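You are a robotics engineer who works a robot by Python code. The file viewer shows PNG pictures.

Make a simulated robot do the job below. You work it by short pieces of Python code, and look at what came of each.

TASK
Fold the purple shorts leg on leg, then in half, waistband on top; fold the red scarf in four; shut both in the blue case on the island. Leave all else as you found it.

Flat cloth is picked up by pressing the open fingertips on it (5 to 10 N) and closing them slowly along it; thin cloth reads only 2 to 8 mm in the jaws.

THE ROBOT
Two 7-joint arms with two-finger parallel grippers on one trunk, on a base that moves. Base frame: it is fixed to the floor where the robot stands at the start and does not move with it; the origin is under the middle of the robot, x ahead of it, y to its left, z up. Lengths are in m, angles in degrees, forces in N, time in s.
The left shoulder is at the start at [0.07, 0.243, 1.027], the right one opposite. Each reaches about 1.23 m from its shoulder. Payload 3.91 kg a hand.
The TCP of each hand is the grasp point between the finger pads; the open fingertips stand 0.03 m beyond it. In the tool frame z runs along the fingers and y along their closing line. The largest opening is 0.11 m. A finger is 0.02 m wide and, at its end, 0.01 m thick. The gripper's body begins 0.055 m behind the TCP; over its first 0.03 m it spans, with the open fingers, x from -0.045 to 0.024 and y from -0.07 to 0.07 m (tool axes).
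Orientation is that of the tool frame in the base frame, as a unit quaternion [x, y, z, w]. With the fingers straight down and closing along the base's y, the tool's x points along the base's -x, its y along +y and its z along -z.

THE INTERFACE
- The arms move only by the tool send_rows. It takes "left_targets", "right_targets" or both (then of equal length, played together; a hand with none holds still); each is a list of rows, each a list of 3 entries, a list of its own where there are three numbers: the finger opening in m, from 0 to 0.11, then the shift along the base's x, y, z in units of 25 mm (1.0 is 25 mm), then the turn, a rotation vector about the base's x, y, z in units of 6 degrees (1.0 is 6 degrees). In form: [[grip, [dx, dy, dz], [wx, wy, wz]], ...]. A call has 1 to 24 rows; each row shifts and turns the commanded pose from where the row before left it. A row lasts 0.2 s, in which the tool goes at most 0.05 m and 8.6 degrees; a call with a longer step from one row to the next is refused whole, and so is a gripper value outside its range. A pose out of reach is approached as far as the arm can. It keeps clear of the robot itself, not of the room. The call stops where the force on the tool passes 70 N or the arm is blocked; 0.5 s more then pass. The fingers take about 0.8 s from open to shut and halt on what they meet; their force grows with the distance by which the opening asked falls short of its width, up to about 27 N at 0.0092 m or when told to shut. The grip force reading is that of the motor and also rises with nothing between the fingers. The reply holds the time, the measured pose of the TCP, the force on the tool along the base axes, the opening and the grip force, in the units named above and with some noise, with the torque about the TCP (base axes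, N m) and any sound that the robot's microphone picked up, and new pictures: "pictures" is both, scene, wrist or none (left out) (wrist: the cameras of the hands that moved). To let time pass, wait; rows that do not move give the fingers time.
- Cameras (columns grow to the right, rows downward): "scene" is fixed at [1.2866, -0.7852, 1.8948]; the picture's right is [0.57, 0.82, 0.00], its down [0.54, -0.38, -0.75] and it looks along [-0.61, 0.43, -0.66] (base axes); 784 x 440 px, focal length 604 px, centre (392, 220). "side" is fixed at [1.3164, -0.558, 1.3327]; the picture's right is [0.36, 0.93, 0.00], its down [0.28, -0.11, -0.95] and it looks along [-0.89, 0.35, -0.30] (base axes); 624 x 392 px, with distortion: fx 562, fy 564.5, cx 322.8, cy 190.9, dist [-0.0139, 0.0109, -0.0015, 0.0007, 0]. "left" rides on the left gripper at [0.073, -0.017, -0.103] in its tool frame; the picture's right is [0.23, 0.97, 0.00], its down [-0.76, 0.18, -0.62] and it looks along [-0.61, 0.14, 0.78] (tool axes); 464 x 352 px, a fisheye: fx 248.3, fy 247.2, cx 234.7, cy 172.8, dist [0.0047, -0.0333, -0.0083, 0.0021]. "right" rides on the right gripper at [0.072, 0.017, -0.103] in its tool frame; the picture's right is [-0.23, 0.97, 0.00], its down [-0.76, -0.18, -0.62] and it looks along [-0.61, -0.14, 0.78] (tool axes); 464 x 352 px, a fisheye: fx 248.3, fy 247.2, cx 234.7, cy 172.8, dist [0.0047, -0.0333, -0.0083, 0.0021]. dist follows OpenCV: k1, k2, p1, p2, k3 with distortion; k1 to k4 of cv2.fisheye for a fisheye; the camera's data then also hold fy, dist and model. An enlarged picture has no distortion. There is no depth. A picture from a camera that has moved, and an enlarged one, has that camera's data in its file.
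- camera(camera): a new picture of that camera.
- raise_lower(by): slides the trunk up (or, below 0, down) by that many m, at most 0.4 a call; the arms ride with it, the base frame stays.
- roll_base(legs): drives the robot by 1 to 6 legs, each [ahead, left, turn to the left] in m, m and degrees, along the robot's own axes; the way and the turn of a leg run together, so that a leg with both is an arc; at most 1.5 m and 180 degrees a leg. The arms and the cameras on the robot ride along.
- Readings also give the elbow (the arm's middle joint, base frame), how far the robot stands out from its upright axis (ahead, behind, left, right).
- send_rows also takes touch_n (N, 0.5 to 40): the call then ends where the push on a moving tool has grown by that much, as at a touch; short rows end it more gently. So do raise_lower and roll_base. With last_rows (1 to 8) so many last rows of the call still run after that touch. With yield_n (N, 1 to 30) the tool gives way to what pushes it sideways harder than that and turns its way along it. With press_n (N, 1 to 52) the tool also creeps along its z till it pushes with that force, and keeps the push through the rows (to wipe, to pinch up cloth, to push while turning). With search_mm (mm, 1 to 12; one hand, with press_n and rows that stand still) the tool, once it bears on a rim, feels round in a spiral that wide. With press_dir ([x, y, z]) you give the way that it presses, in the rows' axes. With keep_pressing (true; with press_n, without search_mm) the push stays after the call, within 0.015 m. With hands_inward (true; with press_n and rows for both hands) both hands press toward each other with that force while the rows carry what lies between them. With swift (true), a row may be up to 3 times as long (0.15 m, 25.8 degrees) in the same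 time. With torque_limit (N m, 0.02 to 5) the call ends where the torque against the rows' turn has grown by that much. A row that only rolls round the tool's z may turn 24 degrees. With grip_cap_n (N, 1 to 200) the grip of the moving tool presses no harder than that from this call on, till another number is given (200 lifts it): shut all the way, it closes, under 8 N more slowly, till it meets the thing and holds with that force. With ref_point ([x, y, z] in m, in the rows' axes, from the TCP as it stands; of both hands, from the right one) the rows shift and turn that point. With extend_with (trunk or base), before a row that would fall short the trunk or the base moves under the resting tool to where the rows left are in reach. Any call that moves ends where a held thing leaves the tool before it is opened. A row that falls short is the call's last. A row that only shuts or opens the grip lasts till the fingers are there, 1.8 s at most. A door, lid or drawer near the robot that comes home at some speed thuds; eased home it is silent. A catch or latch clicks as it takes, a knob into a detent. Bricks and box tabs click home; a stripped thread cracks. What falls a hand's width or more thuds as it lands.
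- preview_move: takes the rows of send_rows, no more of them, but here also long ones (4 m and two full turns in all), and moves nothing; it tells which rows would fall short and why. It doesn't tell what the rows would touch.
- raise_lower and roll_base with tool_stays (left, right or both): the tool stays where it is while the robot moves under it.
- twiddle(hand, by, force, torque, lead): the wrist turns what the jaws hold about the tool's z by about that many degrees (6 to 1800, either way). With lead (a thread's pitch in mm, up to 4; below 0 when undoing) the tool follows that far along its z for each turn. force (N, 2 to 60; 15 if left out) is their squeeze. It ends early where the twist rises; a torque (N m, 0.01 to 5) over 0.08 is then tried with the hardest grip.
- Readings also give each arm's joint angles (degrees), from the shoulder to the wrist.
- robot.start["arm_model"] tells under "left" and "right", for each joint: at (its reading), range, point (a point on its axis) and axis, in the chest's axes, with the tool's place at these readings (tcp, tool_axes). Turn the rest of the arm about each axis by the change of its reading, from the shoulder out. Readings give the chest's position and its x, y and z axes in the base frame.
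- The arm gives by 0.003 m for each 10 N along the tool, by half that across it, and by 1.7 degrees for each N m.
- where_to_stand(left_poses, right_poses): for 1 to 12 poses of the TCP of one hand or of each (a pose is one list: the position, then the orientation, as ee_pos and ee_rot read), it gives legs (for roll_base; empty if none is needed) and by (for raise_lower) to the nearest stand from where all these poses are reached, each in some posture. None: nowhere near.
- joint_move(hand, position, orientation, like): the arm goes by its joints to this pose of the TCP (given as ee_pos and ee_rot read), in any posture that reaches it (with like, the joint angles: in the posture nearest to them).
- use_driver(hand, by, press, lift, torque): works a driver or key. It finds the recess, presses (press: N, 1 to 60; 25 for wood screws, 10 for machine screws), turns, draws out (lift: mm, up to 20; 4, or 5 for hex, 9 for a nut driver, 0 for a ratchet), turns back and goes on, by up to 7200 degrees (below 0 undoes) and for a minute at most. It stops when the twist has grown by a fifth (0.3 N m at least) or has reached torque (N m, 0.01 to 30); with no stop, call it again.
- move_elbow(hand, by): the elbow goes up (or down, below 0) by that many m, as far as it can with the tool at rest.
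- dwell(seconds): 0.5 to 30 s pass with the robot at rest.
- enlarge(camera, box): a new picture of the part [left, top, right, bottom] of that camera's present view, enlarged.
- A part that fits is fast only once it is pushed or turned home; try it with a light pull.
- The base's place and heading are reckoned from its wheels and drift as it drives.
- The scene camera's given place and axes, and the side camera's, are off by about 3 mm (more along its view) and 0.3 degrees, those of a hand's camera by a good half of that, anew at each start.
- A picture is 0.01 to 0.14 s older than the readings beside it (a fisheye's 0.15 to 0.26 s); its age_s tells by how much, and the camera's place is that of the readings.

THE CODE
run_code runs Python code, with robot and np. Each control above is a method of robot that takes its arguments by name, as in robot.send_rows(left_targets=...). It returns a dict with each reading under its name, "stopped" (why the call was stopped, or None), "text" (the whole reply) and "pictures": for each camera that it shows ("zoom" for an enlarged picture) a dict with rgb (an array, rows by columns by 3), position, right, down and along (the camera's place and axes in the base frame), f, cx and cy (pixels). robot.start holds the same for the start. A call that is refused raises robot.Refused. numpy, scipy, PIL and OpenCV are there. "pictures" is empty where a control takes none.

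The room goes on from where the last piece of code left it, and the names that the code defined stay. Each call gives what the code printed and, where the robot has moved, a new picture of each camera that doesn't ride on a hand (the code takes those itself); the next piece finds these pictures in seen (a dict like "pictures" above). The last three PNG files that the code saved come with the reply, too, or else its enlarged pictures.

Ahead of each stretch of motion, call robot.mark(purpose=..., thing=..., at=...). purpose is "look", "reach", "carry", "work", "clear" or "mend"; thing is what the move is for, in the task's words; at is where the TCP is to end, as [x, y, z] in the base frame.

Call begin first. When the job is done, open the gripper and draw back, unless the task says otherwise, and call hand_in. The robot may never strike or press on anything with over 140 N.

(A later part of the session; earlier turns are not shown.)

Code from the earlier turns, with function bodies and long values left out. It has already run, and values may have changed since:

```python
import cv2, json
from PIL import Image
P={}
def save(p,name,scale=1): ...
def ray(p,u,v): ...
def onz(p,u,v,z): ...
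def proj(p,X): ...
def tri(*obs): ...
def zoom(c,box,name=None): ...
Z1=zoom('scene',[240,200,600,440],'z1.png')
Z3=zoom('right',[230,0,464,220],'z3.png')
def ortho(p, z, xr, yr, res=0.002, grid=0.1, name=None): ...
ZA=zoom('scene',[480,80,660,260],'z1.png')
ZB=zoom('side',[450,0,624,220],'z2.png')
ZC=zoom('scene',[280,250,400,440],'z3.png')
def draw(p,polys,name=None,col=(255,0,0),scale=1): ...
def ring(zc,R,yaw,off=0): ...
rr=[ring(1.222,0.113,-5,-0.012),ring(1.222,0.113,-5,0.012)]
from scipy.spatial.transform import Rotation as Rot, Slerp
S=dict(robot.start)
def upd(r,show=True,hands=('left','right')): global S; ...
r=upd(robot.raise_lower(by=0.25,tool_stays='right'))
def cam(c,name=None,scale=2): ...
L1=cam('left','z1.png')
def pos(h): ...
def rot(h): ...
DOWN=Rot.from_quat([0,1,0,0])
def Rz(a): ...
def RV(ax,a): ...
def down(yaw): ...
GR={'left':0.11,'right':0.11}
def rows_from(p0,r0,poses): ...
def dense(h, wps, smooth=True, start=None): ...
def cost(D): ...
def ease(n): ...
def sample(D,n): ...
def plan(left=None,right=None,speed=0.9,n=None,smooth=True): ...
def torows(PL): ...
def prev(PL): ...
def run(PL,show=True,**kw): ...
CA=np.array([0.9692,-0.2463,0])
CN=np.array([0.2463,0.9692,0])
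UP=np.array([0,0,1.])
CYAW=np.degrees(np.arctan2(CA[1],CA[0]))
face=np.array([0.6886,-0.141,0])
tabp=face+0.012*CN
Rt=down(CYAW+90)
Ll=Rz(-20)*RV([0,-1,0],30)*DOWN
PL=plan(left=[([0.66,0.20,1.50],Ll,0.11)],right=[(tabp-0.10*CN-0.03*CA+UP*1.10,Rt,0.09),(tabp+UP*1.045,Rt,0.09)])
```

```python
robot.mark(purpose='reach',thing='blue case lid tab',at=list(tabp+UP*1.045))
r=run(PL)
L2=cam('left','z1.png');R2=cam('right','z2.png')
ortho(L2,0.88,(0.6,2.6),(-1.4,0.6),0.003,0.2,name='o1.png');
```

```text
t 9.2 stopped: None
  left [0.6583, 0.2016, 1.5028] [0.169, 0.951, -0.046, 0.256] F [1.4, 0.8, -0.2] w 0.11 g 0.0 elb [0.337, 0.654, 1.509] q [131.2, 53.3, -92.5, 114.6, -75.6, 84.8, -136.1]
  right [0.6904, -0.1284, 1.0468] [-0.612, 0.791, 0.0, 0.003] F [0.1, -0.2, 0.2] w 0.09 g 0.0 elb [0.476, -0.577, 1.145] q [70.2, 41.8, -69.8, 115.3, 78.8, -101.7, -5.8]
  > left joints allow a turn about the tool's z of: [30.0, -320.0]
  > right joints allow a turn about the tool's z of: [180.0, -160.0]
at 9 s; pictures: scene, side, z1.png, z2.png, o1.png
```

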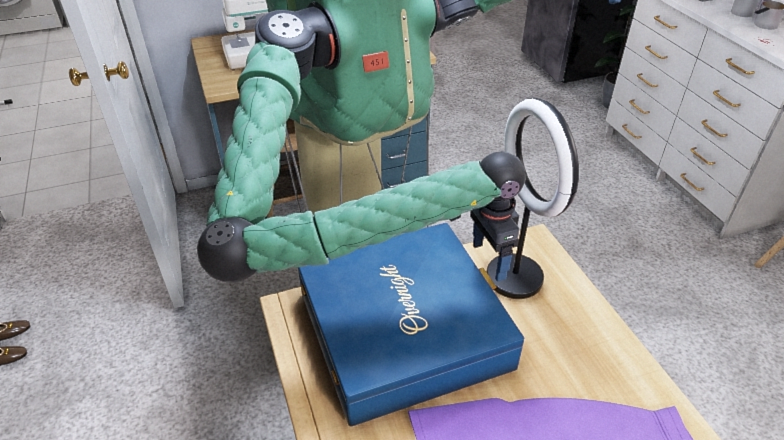

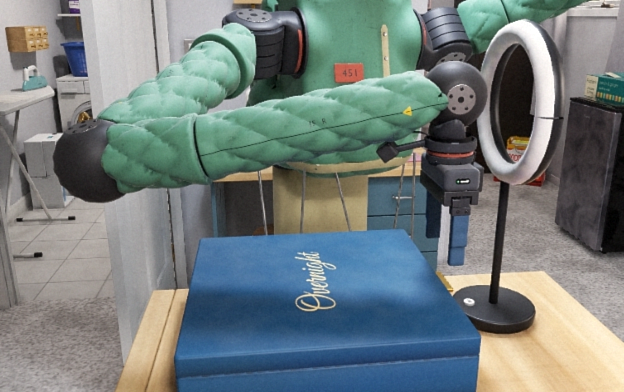

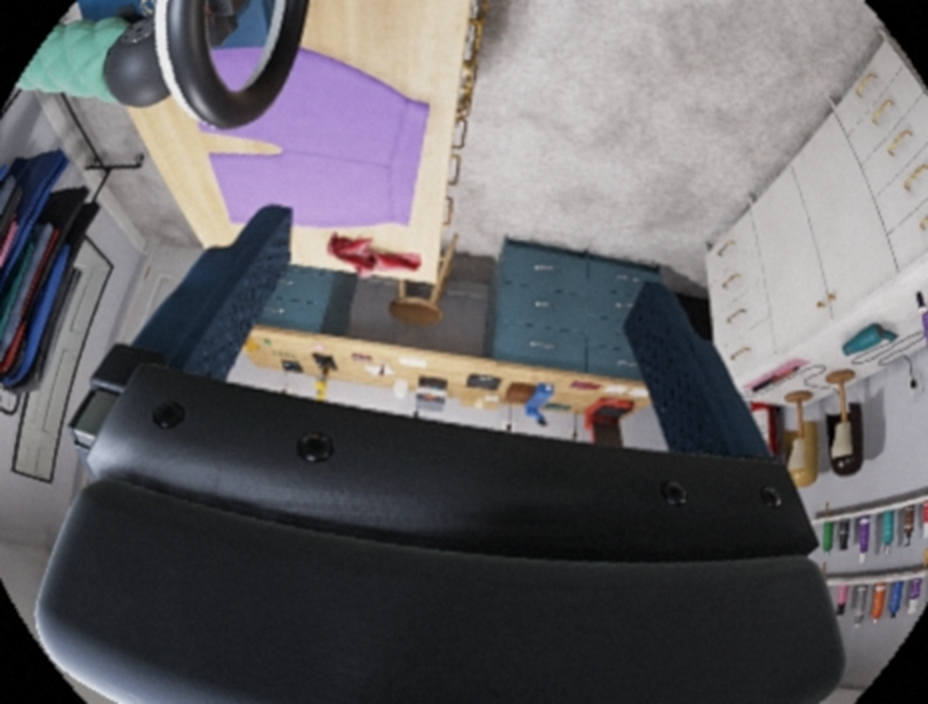

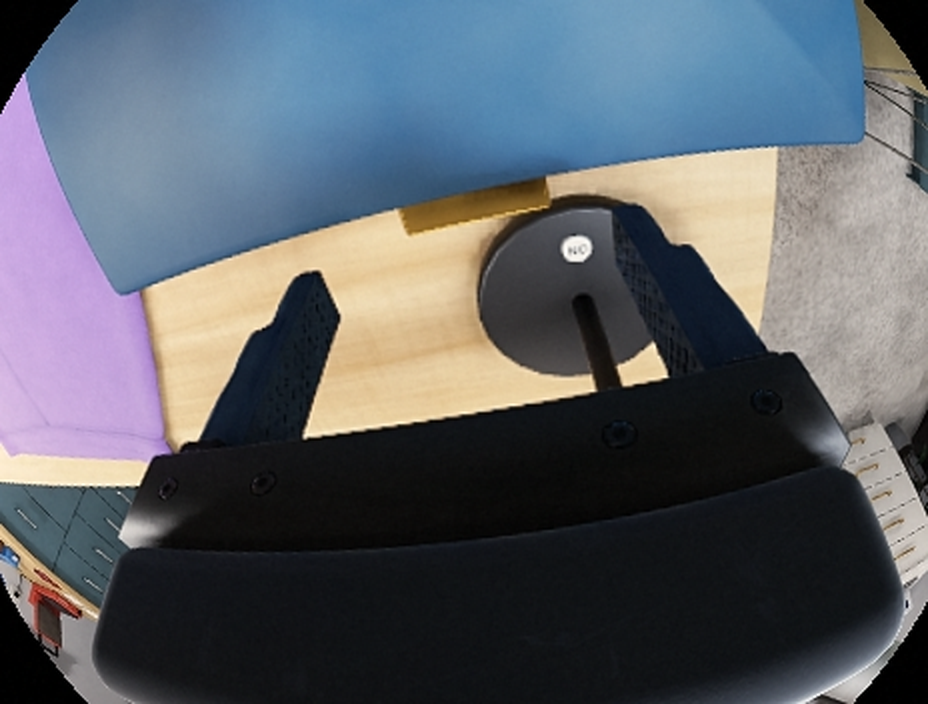

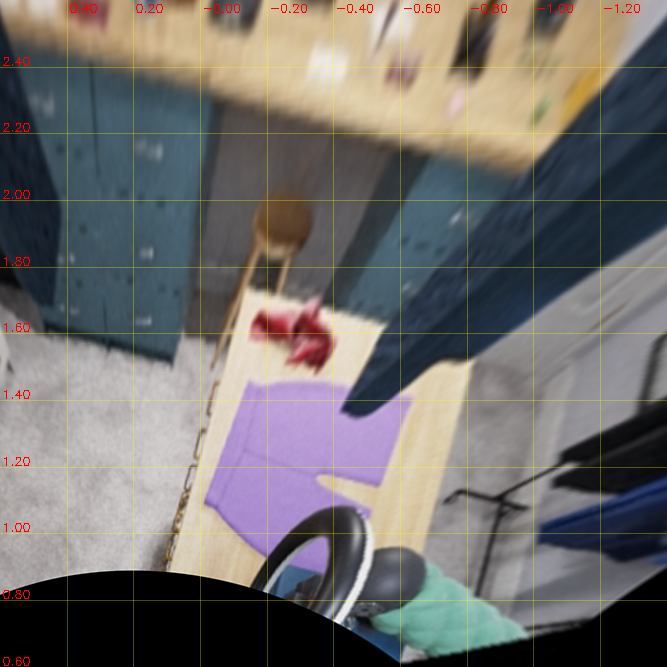

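```python
ZR=zoom('right',[170,60,300,150],'z1.png')
ZL=zoom('left',[90,10,240,160],'z2.png')
ZS=zoom('side',[410,210,500,310],'z3.png')
for u,v in[(409/2,235/2),(550/2,205/2)]:
    X=onz(R2,u-0.25,v-0.25,0.9685);print(X,(X-face)@CA,(X-face)@CN)
for u,v in[(122/2,295/2),(863/2,143/2),(400/2,208/2),(546/2,176/2)]:
    X=onz(R2,u-0.25,v-0.25,0.980);print(X,(X-face)@CA,(X-face)@CN)
```

```text
[ 0.71854377 -0.12758099  0.9685    ] 0.025716401744707924 0.020380857186240175
[ 0.66243761 -0.11359342  0.9685    ] -0.03210682983438225 0.02011865873334945
[ 0.85519774 -0.18001607  0.98      ] 0.17107618568804905 0.003218642680955871
[ 0.5168293  -0.09469486  0.98      ] -0.17788511778824606 0.002571813479597924
[ 0.71167771 -0.14310294  0.98      ] 0.022884871640997197 0.00364586601825058
[ 0.65871979 -0.12990882  0.98      ] -0.031691654275205226 0.003390073817685919
at 9 s; pictures: z1.png, z2.png, z3.png
```

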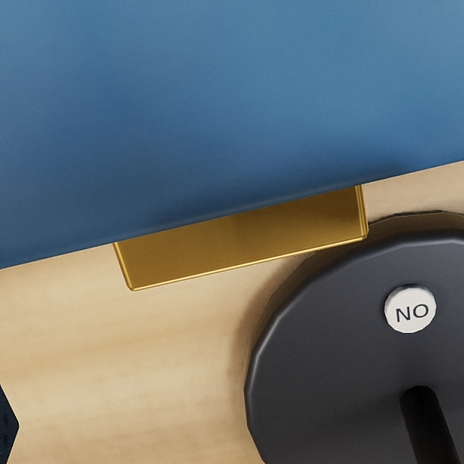

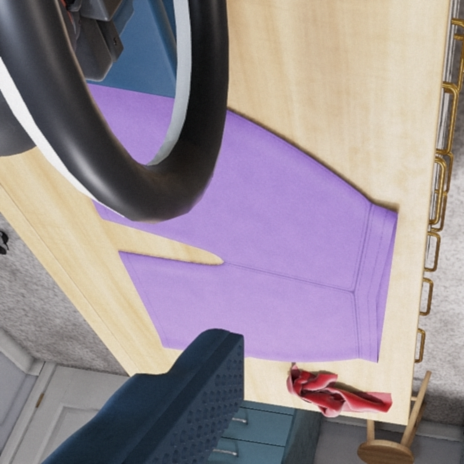

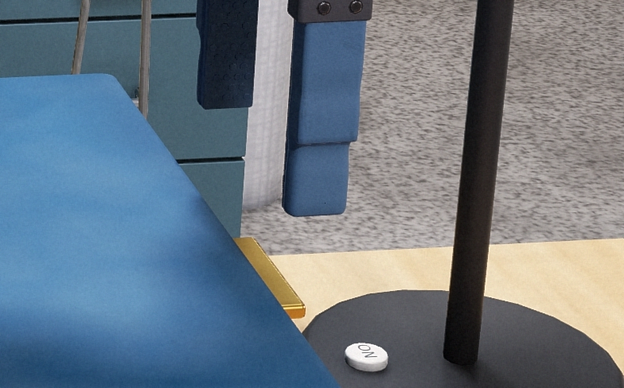

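```python
face2=face-0.003*CA+0.003*CN
g=face2+0.0128*CN+UP*0.984
robot.mark(purpose='reach',thing='blue case lid tab',at=list(g))
PL=plan(right=[(g+UP*0.035,Rt,0.085),(g,Rt,0.078)],speed=0.45,smooth=0.4)
PL['right'].append((g,Rt,0.05))
r=run(PL,grip_cap_n=18)
R3=cam('right','z1.png');ZS=zoom('side',[410,210,500,310],'z3.png')
```

```text
t 11.3 stopped: None
  right [0.6896, -0.1248, 0.9839] [-0.616, 0.788, 0.0, -0.002] F [0.7, -2.2, 0.0] w 0.0598 g 15.9 elb [0.468, -0.574, 1.116] q [66.4, 41.4, -72.1, 114.2, 74.3, -98.6, -7.2]
  > right joints allow a turn about the tool's z of: [180.0, -160.0]
at 11 s; pictures: scene, side, z1.png, z3.png
```

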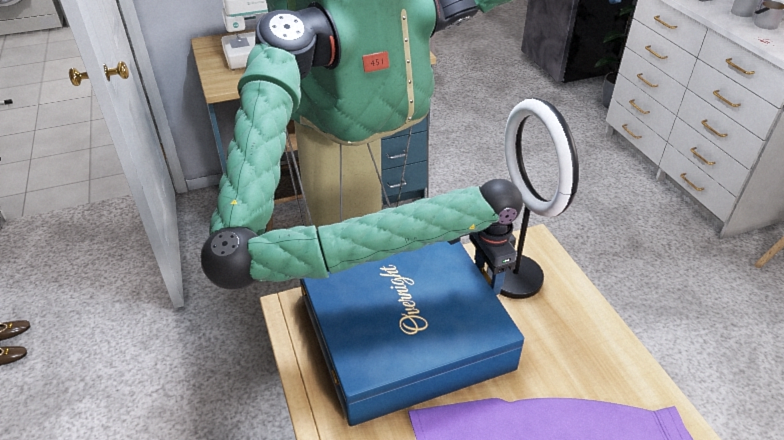

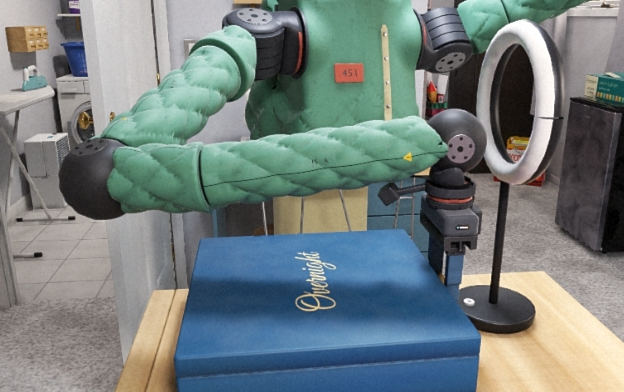

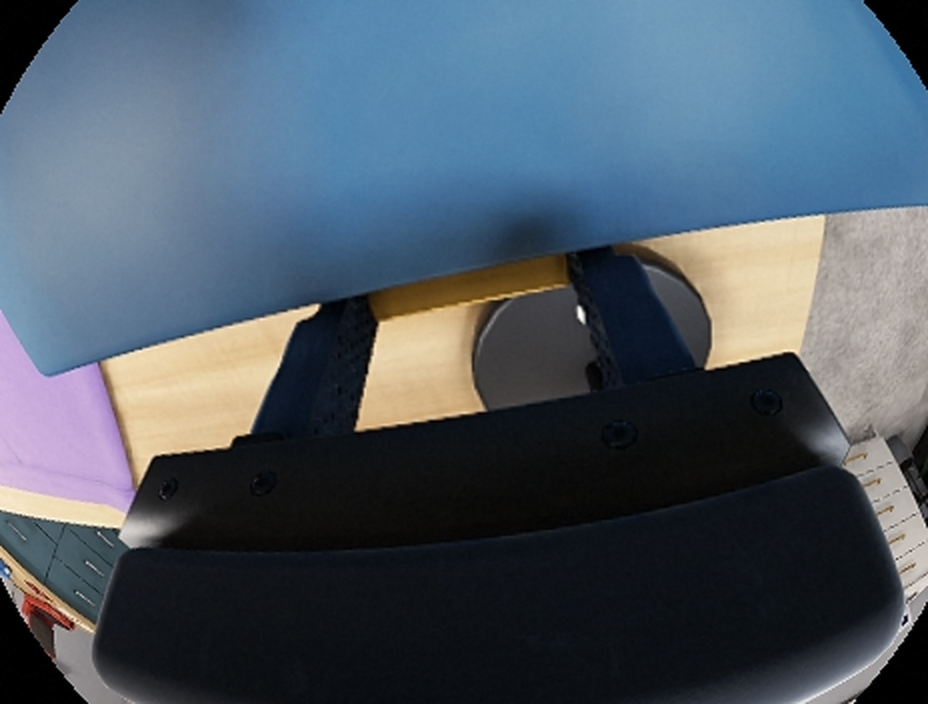

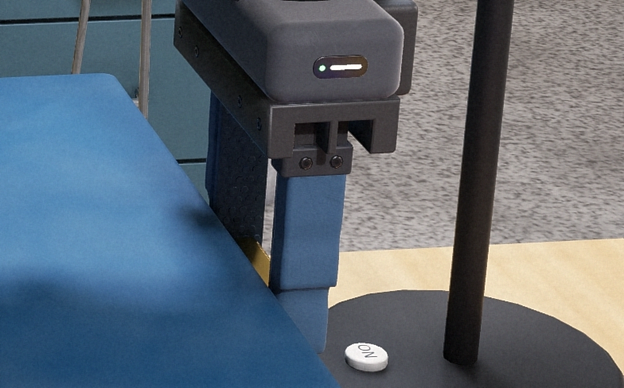

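```python
H0=face-0.003*CA-0.347*CN+UP*0.954
p_g=pos('right');r_g=rot('right')
def lidpose(th,gr=0.05):
    R=RV(CA,th);return (H0+R.apply(p_g-H0),R*r_g,gr)
full={'right':[lidpose(t) for t in np.linspace(5,105,21)]}
prev(full)
robot.mark(purpose='work',thing='blue case lid',at=list(lidpose(35)[0]))
r=run({'right':[lidpose(t) for t in [1,3,6,10,15,20,25,30,33,35]]})
print(r['right_torque'])
```

```text
n 21 every row is in reach
t 13.9 stopped: None
  right [0.6691, -0.2033, 1.1882] [-0.588, 0.75, 0.188, 0.236] F [2.2, 6.6, 4.2] w 0.06 g 16.5 elb [0.36, -0.687, 1.165] q [64.4, 58.1, -50.1, 121.8, 97.8, -78.0, -16.8]
  > right joints allow a turn about the tool's z of: [190.0, -150.0]
[0.22, -0.21, -0.29]
at 14 s; pictures: scene, side
```

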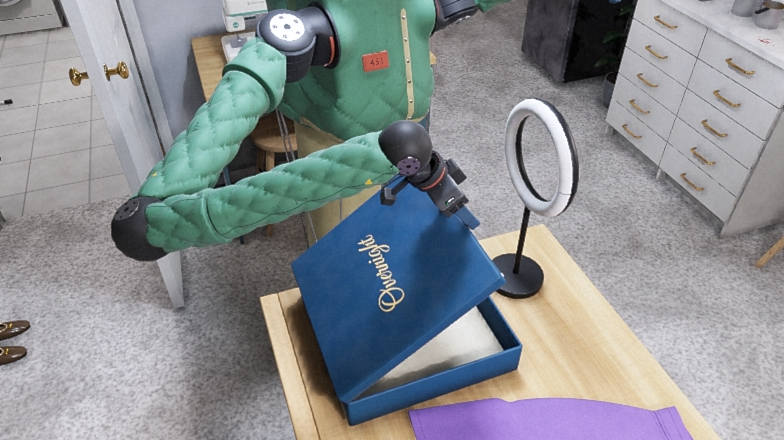

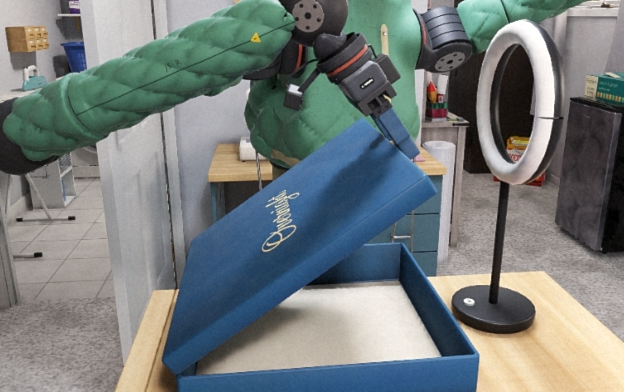

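```python
H0=face-0.003*CA-0.348*CN+UP*0.957
robot.mark(purpose='work',thing='blue case lid',at=list(lidpose(90)[0]))
r=run({'right':[lidpose(t) for t in [37,41,46,52,58,64,70,76,81,85,88,90]]})
print(r['right_torque'])
```

```text
t 17.7 stopped: None
  right [0.5918, -0.5074, 1.3219] [-0.436, 0.557, 0.434, 0.558] F [-3.2, -0.2, 8.7] w 0.06 g 16.3 elb [0.209, -0.652, 0.951] q [17.7, 47.4, 26.8, 111.2, 131.8, -82.3, -38.5]
  > right joints allow a turn about the tool's z of: [240.0, -150.0]
[0.04, 0.03, 0.42]
at 18 s; pictures: scene, side
```

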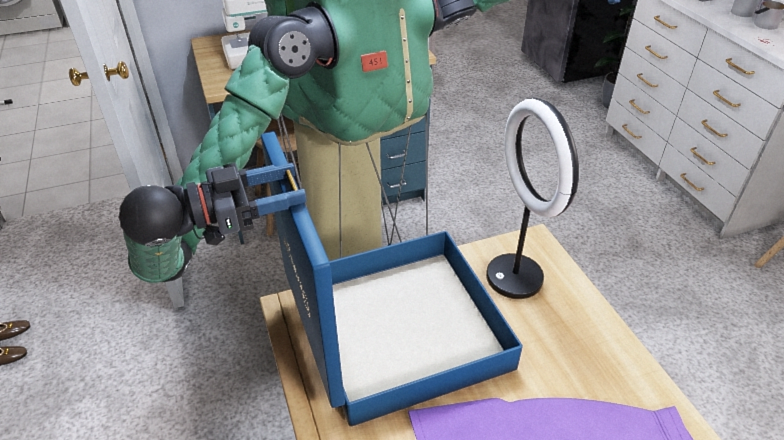

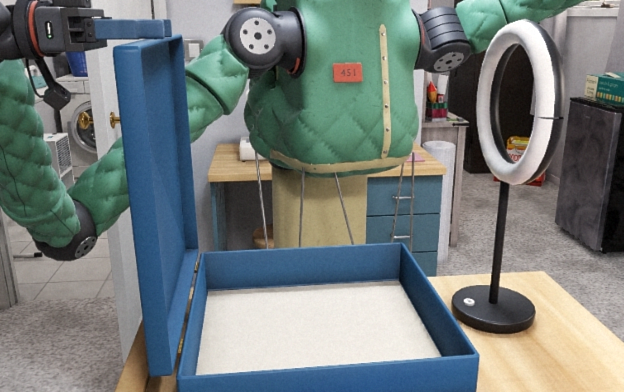

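```python
H0=face-0.003*CA-0.3495*CN+UP*0.9575
robot.mark(purpose='work',thing='blue case lid',at=list(lidpose(108)[0]))
r=run({'right':[lidpose(t) for t in np.arange(92,113,2.0)]},touch_n=4)
print(r['right_torque'])
def lidang(): return np.degrees((rot('right')*r_g.inv()).as_rotvec()@CA)
print(lidang())
```

```text
t 18.9 stopped: stopped in row 2 (right hand): the force on the tool changed by as much as was asked; the commanded pose now lies on the row's line, as far along as the tool got
  right [0.5905, -0.5145, 1.3211] [-0.431, 0.55, 0.439, 0.565] F [-1.7, -0.5, 3.2] w 0.06 g 16.7 elb [0.209, -0.648, 0.946] q [17.5, 46.7, 27.7, 110.8, 132.4, -82.5, -38.7]
  > right joints allow a turn about the tool's z of: [240.0, -150.0]
  > stopped in row 2 (right hand): the force on the tool changed by as much as was asked; the commanded pose now lies on the row's line, as far along as the tool got
[-0.11, 0.13, 0.3]
91.53852311936643
at 19 s; pictures: scene, side
```

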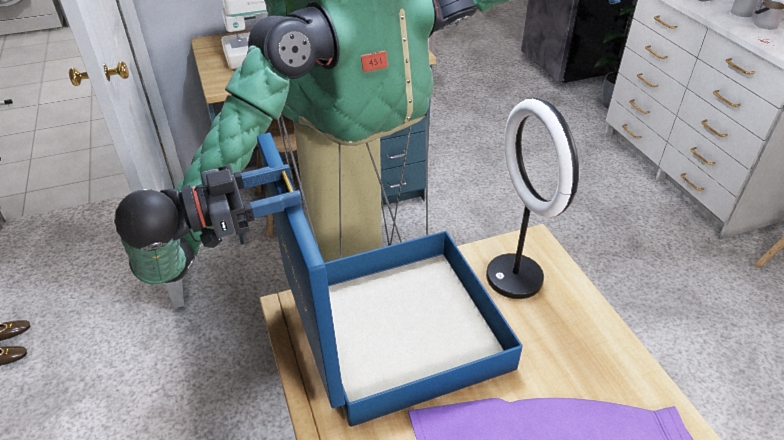

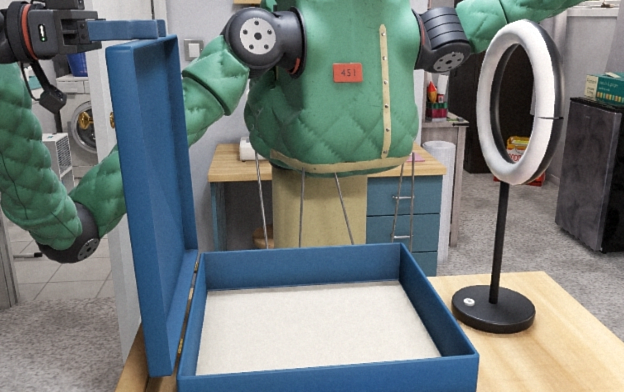

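```python
def arc(h,H,ax,angs,gr):
    p=pos(h);r0=rot(h)
    return {h:[(H+RV(ax,t).apply(p-H),RV(ax,t)*r0,gr) for t in angs]}
r=run(arc('right',H0,CA,np.arange(2,23,2.0),0.05),touch_n=5)
print(r['right_torque'],lidang())
```

```text
t 20.0 stopped: stopped in row 2 (right hand): the force on the tool changed by as much as was asked; the commanded pose now lies on the row's line, as far along as the tool got
  right [0.5888, -0.5213, 1.3202] [-0.425, 0.543, 0.444, 0.572] F [-4.7, 0.8, 2.6] w 0.06 g 15.9 elb [0.209, -0.643, 0.94] q [17.3, 45.9, 28.6, 110.3, 133.0, -82.6, -38.9]
  > right joints allow a turn about the tool's z of: [240.0, -150.0]
  > stopped in row 2 (right hand): the force on the tool changed by as much as was asked; the commanded pose now lies on the row's line, as far along as the tool got
[0.08, 0.09, -0.21] 92.98201131260323
at 20 s; pictures: scene, side
```

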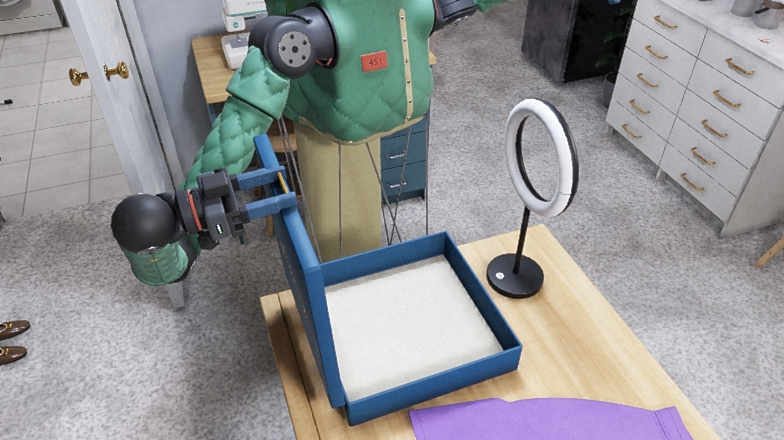

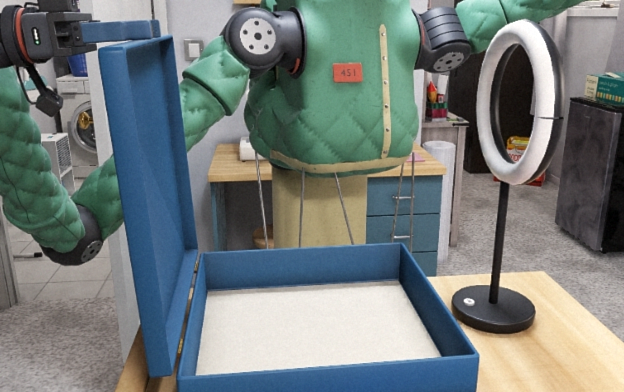

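```python
r=run(arc('right',H0,CA,np.arange(2,13,2.0),0.05),touch_n=11,grip_cap_n=10)
F=np.array(r['right_contact_force']);th=lidang();print(r['right_torque'],th,'tang',F@RV(CA,th).apply(UP),'rad',F@RV(CA,th).apply(CN))
```

```text
t 23.6 stopped: None
  right [0.5717, -0.5916, 1.3042] [-0.371, 0.476, 0.487, 0.631] F [-2.9, 3.2, 8.2] w 0.06 g 11.2 elb [0.205, -0.609, 0.901] q [15.4, 40.3, 36.1, 105.2, 139.3, -84.3, -41.2]
  > right joints allow a turn about the tool's z of: [230.0, -150.0]
[0.2, 0.18, -0.09] 105.9195162907741 tang -4.54475466796631 rad 7.23079248855035
at 24 s; pictures: scene, side
```

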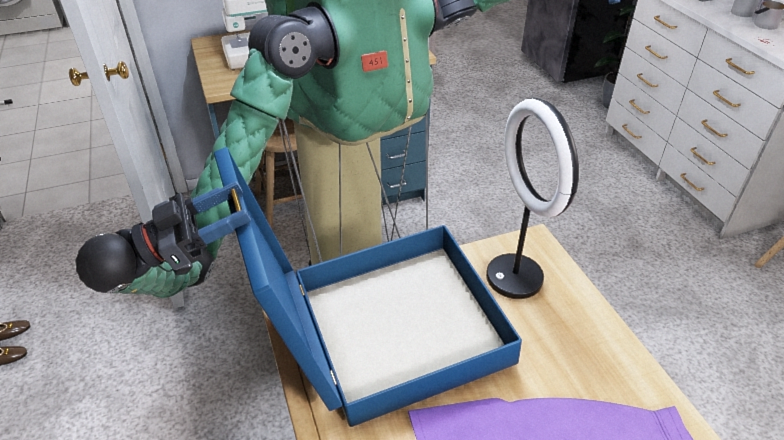

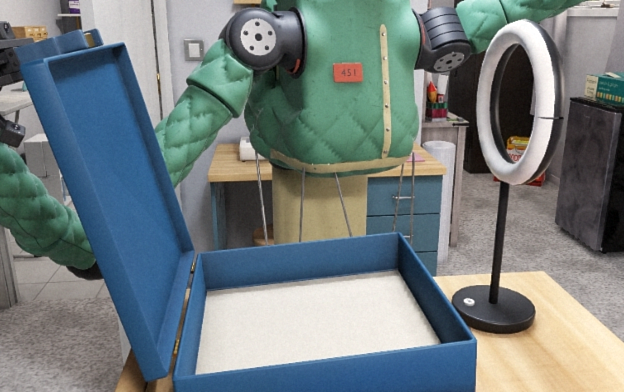

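```python
robot.mark(purpose='mend',thing='blue case lid',at=list(lidpose(102)[0]))
r=run(arc('right',H0,CA,[-0.7,-1.6,-2.5,-3.2,-3.8],0.05))
F=np.array(r['right_contact_force']);th=lidang();print(r['right_torque'],th,'tang',F@RV(CA,th).apply(UP),'rad',F@RV(CA,th).apply(CN))
ZS=zoom('side',[110,200,624,392],'z2.png');ZT=zoom('scene',[240,200,600,440],'z1.png')
```

```text
t 25.1 stopped: None
  right [0.5775, -0.5693, 1.3102] [-0.386, 0.497, 0.476, 0.614] F [-1.5, 3.9, 5.6] w 0.06 g 10.6 elb [0.207, -0.617, 0.91] q [15.9, 41.6, 34.1, 106.9, 137.2, -83.6, -40.3]
  > right joints allow a turn about the tool's z of: [240.0, -150.0]
[0.1, 0.11, 0.31] 102.16647942721045 tang -4.514025411899982 rad 4.75549606172645
at 25 s; pictures: scene, side, z2.png, z1.png
```

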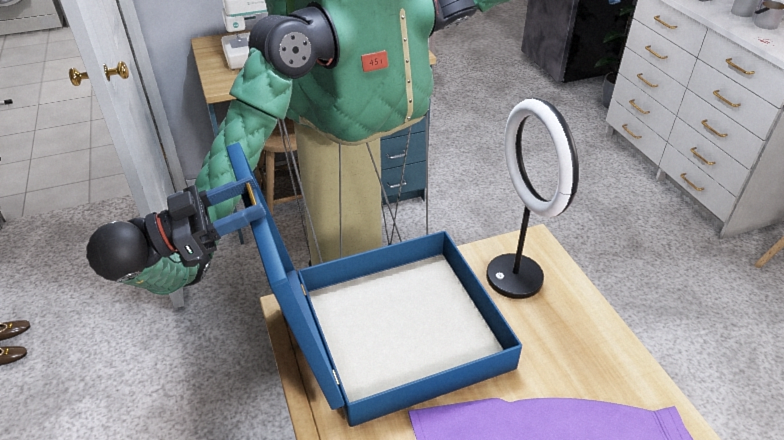

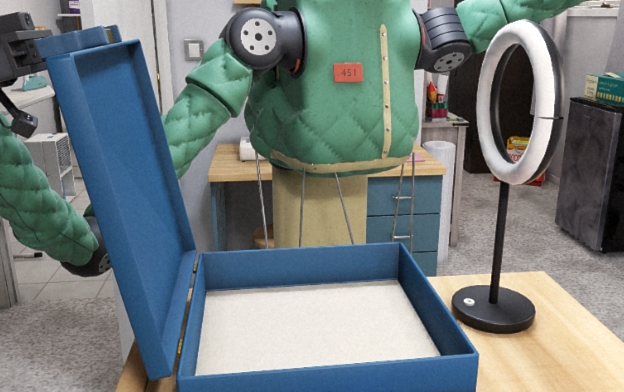

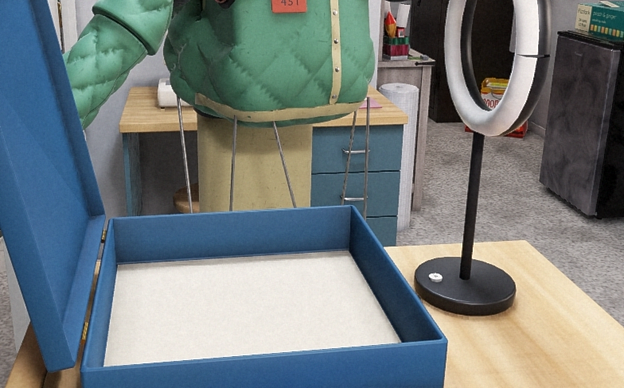

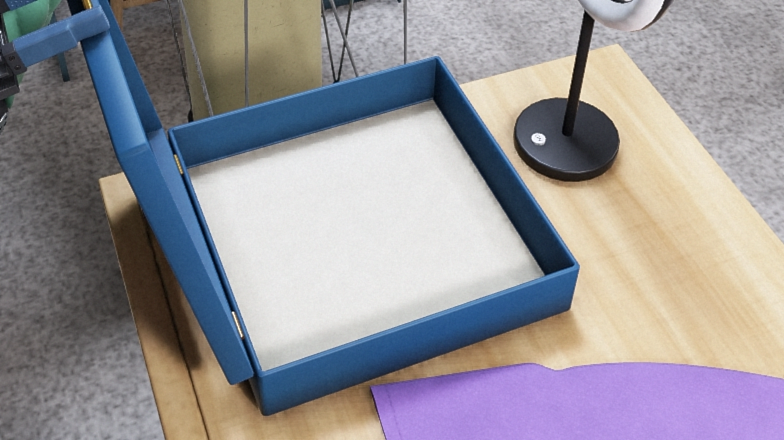

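```python
AM=robot.start['arm_model']
def chest(): return np.array(S['chest position'],float),np.array(S['chest axes'],float).T
def fk(h,q,ch=None):
    m=AM[h];c,A=ch or chest()
    R=np.eye(3);t=np.zeros(3);pts=[];axs=[]
    for i in range(7):
        p=np.array(m['point'][i]);a=np.array(m['axis'][i]);a=a/np.linalg.norm(a)
        pts.append(R@p+t);axs.append(R@a)
        Ri=Rot.from_rotvec(a*np.radians(q[i]-m['at'][i])).as_matrix()
        t=t+R@(p-Ri@p);R=R@Ri
    tcp=R@np.array(m['tcp'])+t;T=R@np.array(m['tool_axes']).T
    return c+A@tcp,Rot.from_matrix(A@T),c+np.array(pts)@A.T,np.array(axs)@A.T
for h in('left','right'):
    p,R,pts,ax=fk(h,S[h+'_joint angles']);print(p.round(4),pos(h),np.degrees((R*rot(h).inv()).magnitude()),pts[3].round(3),S[h+'_elbow'],np.linalg.norm(pts[3]-pts[1]),np.linalg.norm(pts[5]-pts[3]),np.linalg.norm(p-pts[5]))
def simik(h,q,poses,ch=None,k=0.0,qpref=None,W=None,sub=4):
    q=np.array(q,float);lo,hi=np.array(AM[h]['range']).T;out=[]
    qpref=(lo+hi)/2 if qpref is None else qpref
    W=np.ones(7) if W is None else W
    for pt,rt,_ in poses:
        p0,r0,_,_=fk(h,q,ch);sl=Slerp([0,1],Rot.concatenate([r0,rt]))
        for s in np.arange(1,sub+1)/sub:
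            pp=p0+(np.array(pt)-p0)*s;rr=sl(s)
            for it in range(2):
                p,R,pts,ax=fk(h,q,ch)
                J=np.vstack([np.cross(ax,p-pts).T,ax.T]);e=np.concatenate([pp-p,(rr*R.inv()).as_rotvec()])
                free=np.ones(7)
                for _ in range(3):
                    Wi=np.diag(free/W);Jp=Wi@J.T@np.linalg.inv(J@Wi@J.T+1e-4*np.eye(6))
                    dq=np.degrees(Jp@e)
                    if it==0: dq+=(np.eye(7)-Jp@J)@(free*(qpref-q))*k/sub
                    bad=((q+dq>hi-3)&(dq>0))|((q+dq<lo+3)&(dq<0))
                    if not bad.any(): break
                    free[bad]=0
                q=q+dq
        p,R,pts,ax=fk(h,q,ch);out.append((q.copy(),pts,p,np.linalg.norm(p-pt),np.degrees((R*rt.inv()).magnitude())))
    return out
q1=[34.5,118.4,-38.5,129.9,107.6,-74.8,20.6]
D=dense('right',[(tabp-0.10*CN-0.03*CA+UP*1.10,Rt,0.09),(tabp+UP*1.045,Rt,0.09)],start=(np.array([0.4364,-0.5979,1.1755]),DOWN,0.11))
ps=sample(D,14)
for k in(0,0.03,0.1,0.3):
    o=simik('right',q1,ps,k=k);print(k,o[-1][0].round(1),o[-1][1][3].round(3))
    o=simik('right',[66.4,41.4,-72.1,114.2,74.3,-98.6,-7.2],[lidpose(t) for t in [1,3,6,10,15,20,25,30,33,35]],k=k);print('   35',o[-1][0].round(1),o[-1][1][3].round(3))
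    o=simik('right',[64.4,58.1,-50.1,121.8,97.8,-78.0,-16.8],[lidpose(t) for t in [37,41,46,52,58,64,70,76,81,85,88,90]],k=k);print('   90',o[-1][0].round(1),o[-1][1][3].round(3))
D=dense('left',[([0.66,0.20,1.50],Ll,0.11)],start=(np.array([0.8243,-0.0614,1.4382]),DOWN,0.11))
for k in(0,0.03,0.1):
    o=simik('left',[121.4,14.9,-99.3,73.8,-60.9,97.5,-121.6],sample(D,14),k=k);print('L',k,o[-1][0].round(1),o[-1][1][3].round(3))
```

```text
[0.6502 0.2053 1.5079] [0.6587 0.2001 1.5028] 0.47959002386737154 [0.339 0.657 1.507] [0.339, 0.653, 1.509] 0.5420704714126283 0.5006974547711806 0.1900251434763592
[ 0.5705 -0.5655  1.3172] [ 0.5775 -0.5693  1.3102] 0.4227894375710304 [ 0.208 -0.615  0.913] [0.207, -0.617, 0.91] 0.5420485479501294 0.500574642297428 0.19002183032452039
0 [  59.9   37.8  -57.5  113.7   72.8 -110.2   -9.7] [ 0.467 -0.547  1.073]
   35 [ 63.5  57.6 -49.7 120.7  97.3 -78.5 -17.6] [ 0.363 -0.681  1.162]
   90 [ -5.2  72.3  25.  110.3 157.3 -65.1 -63.8] [ 0.091 -0.759  1.128]
0.03 [  59.7   37.7  -57.2  113.7   72.6 -110.4   -9.8] [ 0.467 -0.546  1.072]
   35 [ 59.6  55.6 -44.5 120.7  95.7 -81.7 -17.2] [ 0.367 -0.671  1.138]
   90 [  3.1  65.6  22.9 110.3 149.3 -68.7 -56.1] [ 0.117 -0.738  1.072]
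0.1 [  59.4   37.6  -56.8  113.7   72.4 -110.7   -9.9] [ 0.467 -0.545  1.069]
   35 [ 55.2  52.7 -38.4 120.7  93.6 -85.8 -16.9] [ 0.372 -0.656  1.107]
   90 [ 17.3  48.2  25.7 110.3 132.3 -81.6 -39.8] [ 0.207 -0.654  0.958]
0.3 [  58.8   37.2  -56.   113.7   71.9 -111.3  -10.1] [ 0.466 -0.542  1.065]
   35 [ 53.5  51.3 -35.9 120.7  92.6 -87.7 -16.8] [ 0.375 -0.648  1.093]
   90 [ 23.6  39.5  29.  110.3 125.2 -89.9 -33.2] [ 0.264 -0.598  0.921]
L 0 [ 130.5   52.2  -93.4  113.6  -76.1   84.2 -136.4] [0.346 0.652 1.508]
L 0.03 [ 118.5   51.7  -78.5  113.6  -80.8   92.  -134.8] [0.387 0.649 1.456]
L 0.1 [ 107.8   49.4  -64.9  113.6  -85.2   99.7 -133.9] [0.425 0.636 1.406]
at 25 s; pictures: none, as the robot has not moved
```

```python
for z in(0.1,0.2,0.3):
    print(z,[onz(Z3,u,v,z)[:2].round(3).tolist() for u,v in[(150,192),(125,170),(113,110),(125,30),(200,180),(250,140),(300,60)]])
O=np.array([0.392,-0.515,0]);IY=-15.4
U=Rz(IY).apply([1,0,0]);V=Rz(IY).apply([0,1,0])
def W(u,v,z=0.0): return O+u*U+v*V+z*UP
def uv(X): X=np.array(X,float);return np.array([(X-O)@U,(X-O)@V,X[2]]).round(4)
RC=np.array([0.677,-0.0205,1.212])
def segd(A,B,Q):
    d=B-A;t=np.clip((Q-A)@d/(d@d),0,1);return np.linalg.norm(Q-(A+t[:,None]*d),axis=1).min()
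def obst():
    t=np.linspace(0,2*np.pi,60)
    rg=np.vstack([RC+0.102*(np.outer(np.cos(t),U)+np.outer(np.sin(t),UP)),np.linspace(RC-UP*0.31,RC-UP*0.1,12)])
    e=RV(CA,102).apply(CN);nn=RV(CA,102).apply(UP)
    lid=np.array([H0+a*CA+s*e+0.013*nn for a in np.linspace(-0.165,0.165,12) for s in np.linspace(0,0.345,12)])
    return {'ring':(rg,0.016),'lid':(lid,0.015)}
OB=obst()
def clear(pts,tcp):
    tz=(tcp-pts[5])/np.linalg.norm(tcp-pts[5])
    segs=[(pts[1],pts[3],0.065),(pts[3],pts[5],0.058),(pts[5],tcp-0.07*tz,0.06)]
    return {k:round(min(segd(a,b,Q)-r-rr for a,b,r in segs),3) for k,(Q,rr) in OB.items()}
def report(h,poses,ch=None,k=0.05,q=None,every=2):
    o=simik(h,q if q is not None else S[h+'_joint angles'],poses,ch,k)
    for i,(q,pts,p,e,er) in enumerate(o):
        if i%every==0 or i==len(o)-1: print(i,q.round(0),'elb',uv(pts[3]).round(2),'err',round(e,3),round(er,1),clear(pts,p))
    return o
e=RV(CA,102).apply(CN);p0=pos('right');r0=rot('right');tz=r0.apply([0,0,1])
GR['right']=0.085
PL=plan(left=[([0.55,0.25,1.45],down(0),0.11)],right=[(p0+0.045*e-0.03*tz,r0,0.09),([0.50,-0.56,1.43],Slerp([0,1],Rot.concatenate([r0,down(0)]))(0.35),0.11),([0.48,-0.27,1.45],down(0),0.11)])
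prev(PL);report('right',PL['right']);
```

```text
0.1 [[0.249, -0.151], [0.165, -0.252], [0.016, -0.293], [-0.118, -0.25], [0.261, 0.044], [0.198, 0.204], [0.06, 0.301]]
0.2 [[0.259, -0.188], [0.182, -0.28], [0.046, -0.317], [-0.077, -0.278], [0.27, -0.008], [0.212, 0.138], [0.086, 0.226]]
0.3 [[0.269, -0.224], [0.199, -0.308], [0.075, -0.341], [-0.036, -0.306], [0.279, -0.061], [0.226, 0.071], [0.112, 0.151]]
n 18 every row is in reach
0 [ 18.  42.  35. 105. 137. -85. -39.] elb [-0.14 -0.14  0.92] err 0.0 0.0 {'ring': np.float64(0.486), 'lid': np.float64(0.017)}
2 [ 18.  48.  37. 107. 133. -86. -29.] elb [-0.14 -0.18  0.96] err 0.0 0.0 {'ring': np.float64(0.486), 'lid': np.float64(0.056)}
4 [ 15.  54.  40. 112. 126. -86. -16.] elb [-0.16 -0.23  1.  ] err 0.0 0.0 {'ring': np.float64(0.486), 'lid': np.float64(0.077)}
6 [ 14.  62.  41. 116. 122. -89.  -2.] elb [-0.17 -0.27  1.06] err 0.0 0.0 {'ring': np.float64(0.486), 'lid': np.float64(0.102)}
8 [ 15.  70.  37. 121. 118. -90.  11.] elb [-0.18 -0.3   1.13] err 0.0 0.0 {'ring': np.float64(0.486), 'lid': np.float64(0.107)}
10 [ 17.  83.  29. 125. 118. -87.  23.] elb [-0.2  -0.33  1.25] err 0.0 0.0 {'ring': np.float64(0.461), 'lid': np.float64(0.128)}
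12 [ 14. 104.  23. 127. 125. -80.  30.] elb [-0.25 -0.32  1.43] err 0.0 0.0 {'ring': np.float64(0.406), 'lid': np.float64(0.165)}
14 [  6. 121.  25. 127. 133. -78.  36.] elb [-0.26 -0.26  1.58] err 0.0 0.0 {'ring': np.float64(0.352), 'lid': np.float64(0.212)}
16 [  1. 134.  28. 126. 141. -81.  42.] elb [-0.26 -0.17  1.67] err 0.0 0.0 {'ring': np.float64(0.306), 'lid': np.float64(0.258)}
17 [ -0. 136.  29. 125. 143. -82.  44.] elb [-0.26 -0.16  1.68] err 0.0 0.0 {'ring': np.float64(0.296), 'lid': np.float64(0.269)}
at 25 s; pictures: scene, side
```

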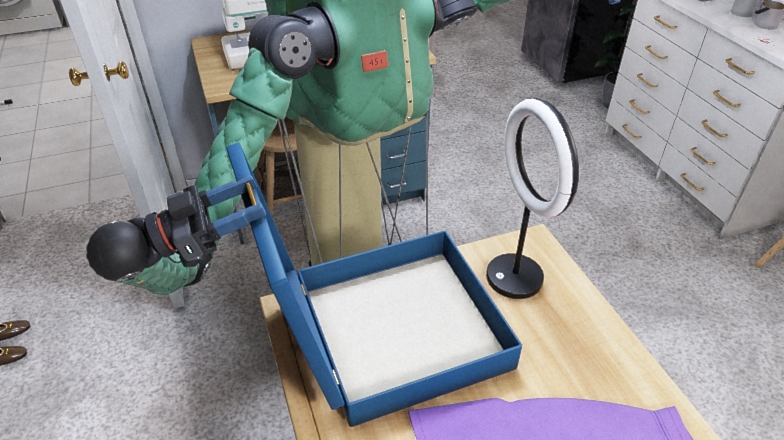

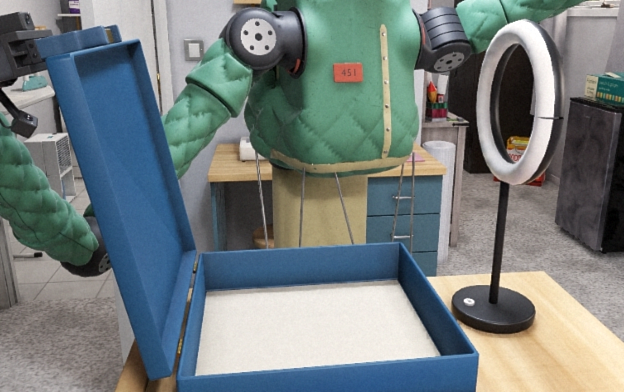

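```python
PL=plan(left=[([0.52,0.24,1.42],down(0),0.11)],right=[(p0+0.045*e-0.03*tz,r0,0.09),([0.51,-0.56,1.425],Slerp([0,1],Rot.concatenate([r0,down(0)]))(0.35),0.11),([0.50,-0.26,1.42],down(0),0.11)])
def handpts(p,R,g):
    T=np.array([[0.072,0.017,-0.103],[0,g/2+0.005,0.03],[0,-g/2-0.005,0.03],[0,g/2+0.005,0],[0,-g/2-0.005,0],[0.024,0.07,-0.055],[0.024,-0.07,-0.055],[-0.045,0,-0.055]])
    return p+R.apply(T)
print([round(float(min(np.linalg.norm(OB['lid'][0]-x,axis=1).min() for x in handpts(*ps))),3) for ps in PL['right']])
robot.mark(purpose='clear',thing='blue case lid',at=[0.50,-0.26,1.42])
PL['right'].insert(0,(p0,r0,0.085));PL['left'].insert(0,(pos('left'),rot('left'),0.11))
r=run(PL,grip_cap_n=200)
```

```text
[0.037, 0.063, 0.074, 0.082, 0.089, 0.097, 0.102, 0.1, 0.101, 0.106, 0.116, 0.13, 0.146, 0.166, 0.185, 0.208, 0.226, 0.235]
t 30.3 stopped: None
  left [0.5193, 0.2406, 1.4196] [0.0, 1.0, 0.0, 0.001] F [0.1, 0.1, -0.2] w 0.11 g 0.1 elb [0.305, 0.681, 1.493] q [133.3, 57.9, -96.9, 124.3, -54.4, 101.3, -111.4]
  right [0.5007, -0.2591, 1.419] [-0.003, 1.0, -0.003, -0.003] F [0.2, 0.1, 0.3] w 0.1099 g 0.1 elb [0.163, -0.635, 1.64] q [-10.0, 131.0, 39.4, 126.1, 136.4, -84.1, 51.5]
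  > left joints allow a turn about the tool's z of: [60.0, -300.0]
  > right joints allow a turn about the tool's z of: [130.0, -240.0]
at 30 s; pictures: scene, side
```

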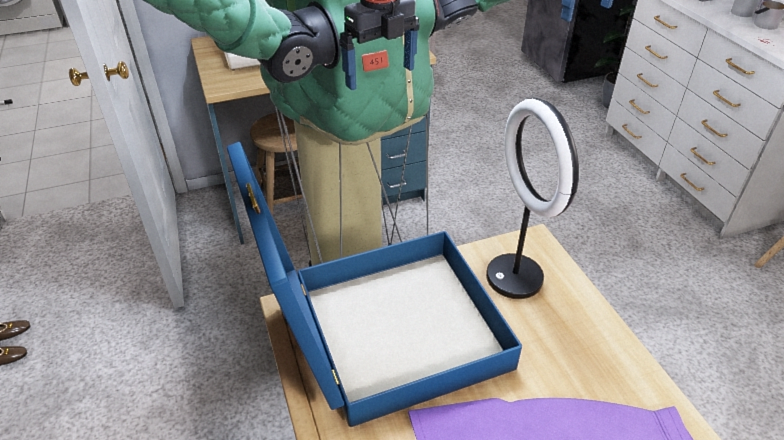

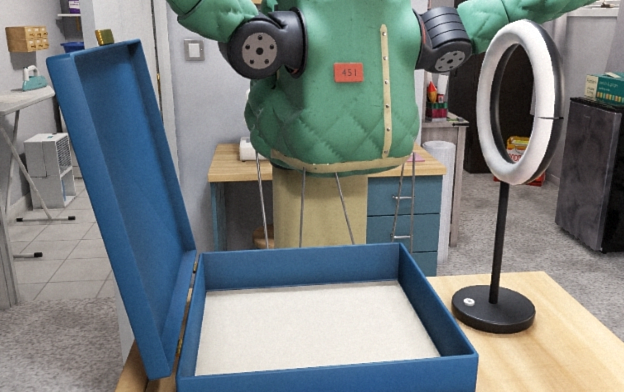

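```python
def orthoI(p,z,ur,vr,res=0.002,grid=0.1,name=None):
    # as seen from the island's left side: up = -v, right = -u
    vs=np.arange(vr[0],vr[1],res);us=np.arange(ur[1],ur[0],-res)
    Vv,Uu=np.meshgrid(vs,us,indexing='ij')
    Wp=O+Uu[...,None]*U+Vv[...,None]*V+z*UP
    q=proj(p,Wp).astype(np.float32)
    if p.get('model')!='fisheye': q[((Wp-np.array(p['position']))@np.array(p['along']))<=0]=-99
    im=cv2.remap(p['rgb'],q[...,0],q[...,1],cv2.INTER_CUBIC,borderValue=(0,0,0))
    if grid:
        ov=im.copy()
        gv=np.arange(np.ceil(vr[0]/grid-1e-6)*grid,vr[1],grid);gu=np.arange(np.ceil(ur[0]/grid-1e-6)*grid,ur[1],grid)
        for g_ in gv: r=int(round((g_-vr[0])/res));cv2.line(ov,(0,r),(im.shape[1],r),(0,255,255),1)
        for g_ in gu: c=int(round((ur[1]-g_)/res));cv2.line(ov,(c,0),(c,im.shape[0]),(0,255,255),1)
        im=cv2.addWeighted(im,0.72,ov,0.28,0)
        for g_ in gv: r=int(round((g_-vr[0])/res));cv2.putText(im,'%.2f'%g_,(2,r-2),0,0.4,(0,130,0),1)
        for g_ in gu: c=int(round((ur[1]-g_)/res));cv2.putText(im,'%.2f'%g_,(c+2,12),0,0.4,(0,130,0),1)
    if name: Image.fromarray(im).save(name)
    return im
L3=cam('left');R3=cam('right')
a=orthoI(L3,0,(-1.2,2.4),(0,2.6),0.006,0.5);b=orthoI(seen['scene'],0,(-1.2,2.4),(0,2.6),0.006,0.5)
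Image.fromarray(np.hstack([a,b])).save('o1.png')
orthoI(R3,0.88,(-0.1,1.3),(-0.1,0.8),0.0015,name='o2.png')
def basepose(): return np.array(S['robot x, y, heading'],float)
def leg_to(b,t):
    # arc leg from pose b to pose t (x,y,deg)
    d=Rz(-b[2]).apply([t[0]-b[0],t[1]-b[1],0])[:2];th=np.radians(t[2]-b[2])
    if abs(th)<1e-4: return [d[0],d[1],0.0]
    M=np.array([[np.sin(th),-(1-np.cos(th))],[1-np.cos(th),np.sin(th)]])/th
    v=np.linalg.solve(M,d);return [round(v[0],4),round(v[1],4),round(np.degrees(th),2)]
def along_leg(b,l,n=10):
    out=[]
    for s in np.arange(1,n+1)/n:
        th=np.radians(l[2])*s
        M=np.eye(2) if abs(th)<1e-6 else np.array([[np.sin(th),-(1-np.cos(th))],[1-np.cos(th),np.sin(th)]])/th
        d=Rz(b[2]).apply([*(M@np.array(l[:2])*s),0]);out.append(np.array([b[0]+d[0],b[1]+d[1],b[2]+l[2]*s]))
    return out
def stand(u,v,hd): X=W(u,v);return np.array([X[0],X[1],hd+IY])
def route(stands):
    b=basepose();legs=[];path=[]
    for t in stands:
        l=leg_to(b,t);legs.append(l);path+=along_leg(b,l);b=t
    return legs,path
def check_route(path):
    b0=basepose()
    arms={h:fk(h,S[h+'_joint angles']) for h in('left','right')}
    for b in path[1::2]:
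        T=lambda X:Rz(b[2]-b0[2]).apply(X-np.array([b0[0],b0[1],0]))+np.array([b[0],b[1],0])
        q=uv([b[0],b[1],0]);d=np.hypot(max(-q[0],q[0]-1.21,0),max(-q[1],q[1]-0.709,0))
        print(q[:2].round(2),round(b[2]-IY),'gap',round(d-0.3,2),[min(clear(T(a[2]),T(a[0])).values()) for a in arms.values()],'elbows',[uv(T(a[2][3]))[:2].round(2).tolist() for a in arms.values()])
legs,path=route([stand(-0.38,0.92,-8),stand(0.10,1.19,-50),stand(0.78,1.11,-90)])
print(legs);check_route(path)
```

```text
[[np.float64(0.1673), np.float64(0.5244), np.float64(-23.2)], [np.float64(0.2955), np.float64(0.4795), np.float64(-42.0)], [np.float64(0.3141), np.float64(0.6242), np.float64(-40.0)]]
[-0.5  0.5] 11 gap 0.2 [np.float64(0.297), np.float64(0.215)] elbows [[-0.33, 1.23], [-0.23, -0.09]]
[-0.49  0.61] 6 gap 0.19 [np.float64(0.341), np.float64(0.171)] elbows [[-0.26, 1.33], [-0.26, 0.0]]
[-0.46  0.71] 1 gap 0.16 [np.float64(0.391), np.float64(0.137)] elbows [[-0.17, 1.41], [-0.28, 0.09]]
[-0.42  0.82] -3 gap 0.14 [np.float64(0.444), np.float64(0.119)] elbows [[-0.08, 1.49], [-0.3, 0.18]]
[-0.38  0.92] -8 gap 0.13 [np.float64(0.497), np.float64(0.12)] elbows [[0.02, 1.56], [-0.3, 0.28]]
[-0.3  1. ] -16 gap 0.12 [np.float64(0.505), np.float64(0.121)] elbows [[0.18, 1.58], [-0.32, 0.35]]
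[-0.21  1.07] -25 gap 0.12 [np.float64(0.511), np.float64(0.123)] elbows [[0.35, 1.57], [-0.33, 0.43]]
[-0.12  1.13] -33 gap 0.13 [np.float64(0.517), np.float64(0.128)] elbows [[0.52, 1.54], [-0.32, 0.51]]
[-0.01  1.17] -42 gap 0.16 [np.float64(0.523), np.float64(0.134)] elbows [[0.67, 1.48], [-0.3, 0.59]]
[0.1  1.19] -50 gap 0.18 [np.float64(0.532), np.float64(0.14)] elbows [[0.82, 1.4], [-0.27, 0.66]]
[0.24 1.21] -58 gap 0.2 [np.float64(0.573), np.float64(0.166)] elbows [[0.98, 1.32], [-0.21, 0.74]]
[0.38 1.22] -66 gap 0.21 [np.float64(0.617), np.float64(0.196)] elbows [[1.13, 1.22], [-0.13, 0.81]]
[0.52 1.2 ] -74 gap 0.19 [np.float64(0.662), np.float64(0.23)] elbows [[1.26, 1.1], [-0.04, 0.87]]
[0.65 1.16] -82 gap 0.15 [np.float64(0.708), np.float64(0.268)] elbows [[1.38, 0.96], [0.05, 0.91]]
[0.78 1.11] -90 gap 0.1 [np.float64(0.754), np.float64(0.307)] elbows [[1.47, 0.81], [0.15, 0.94]]
at 30 s; pictures: o1.png, o2.png
```

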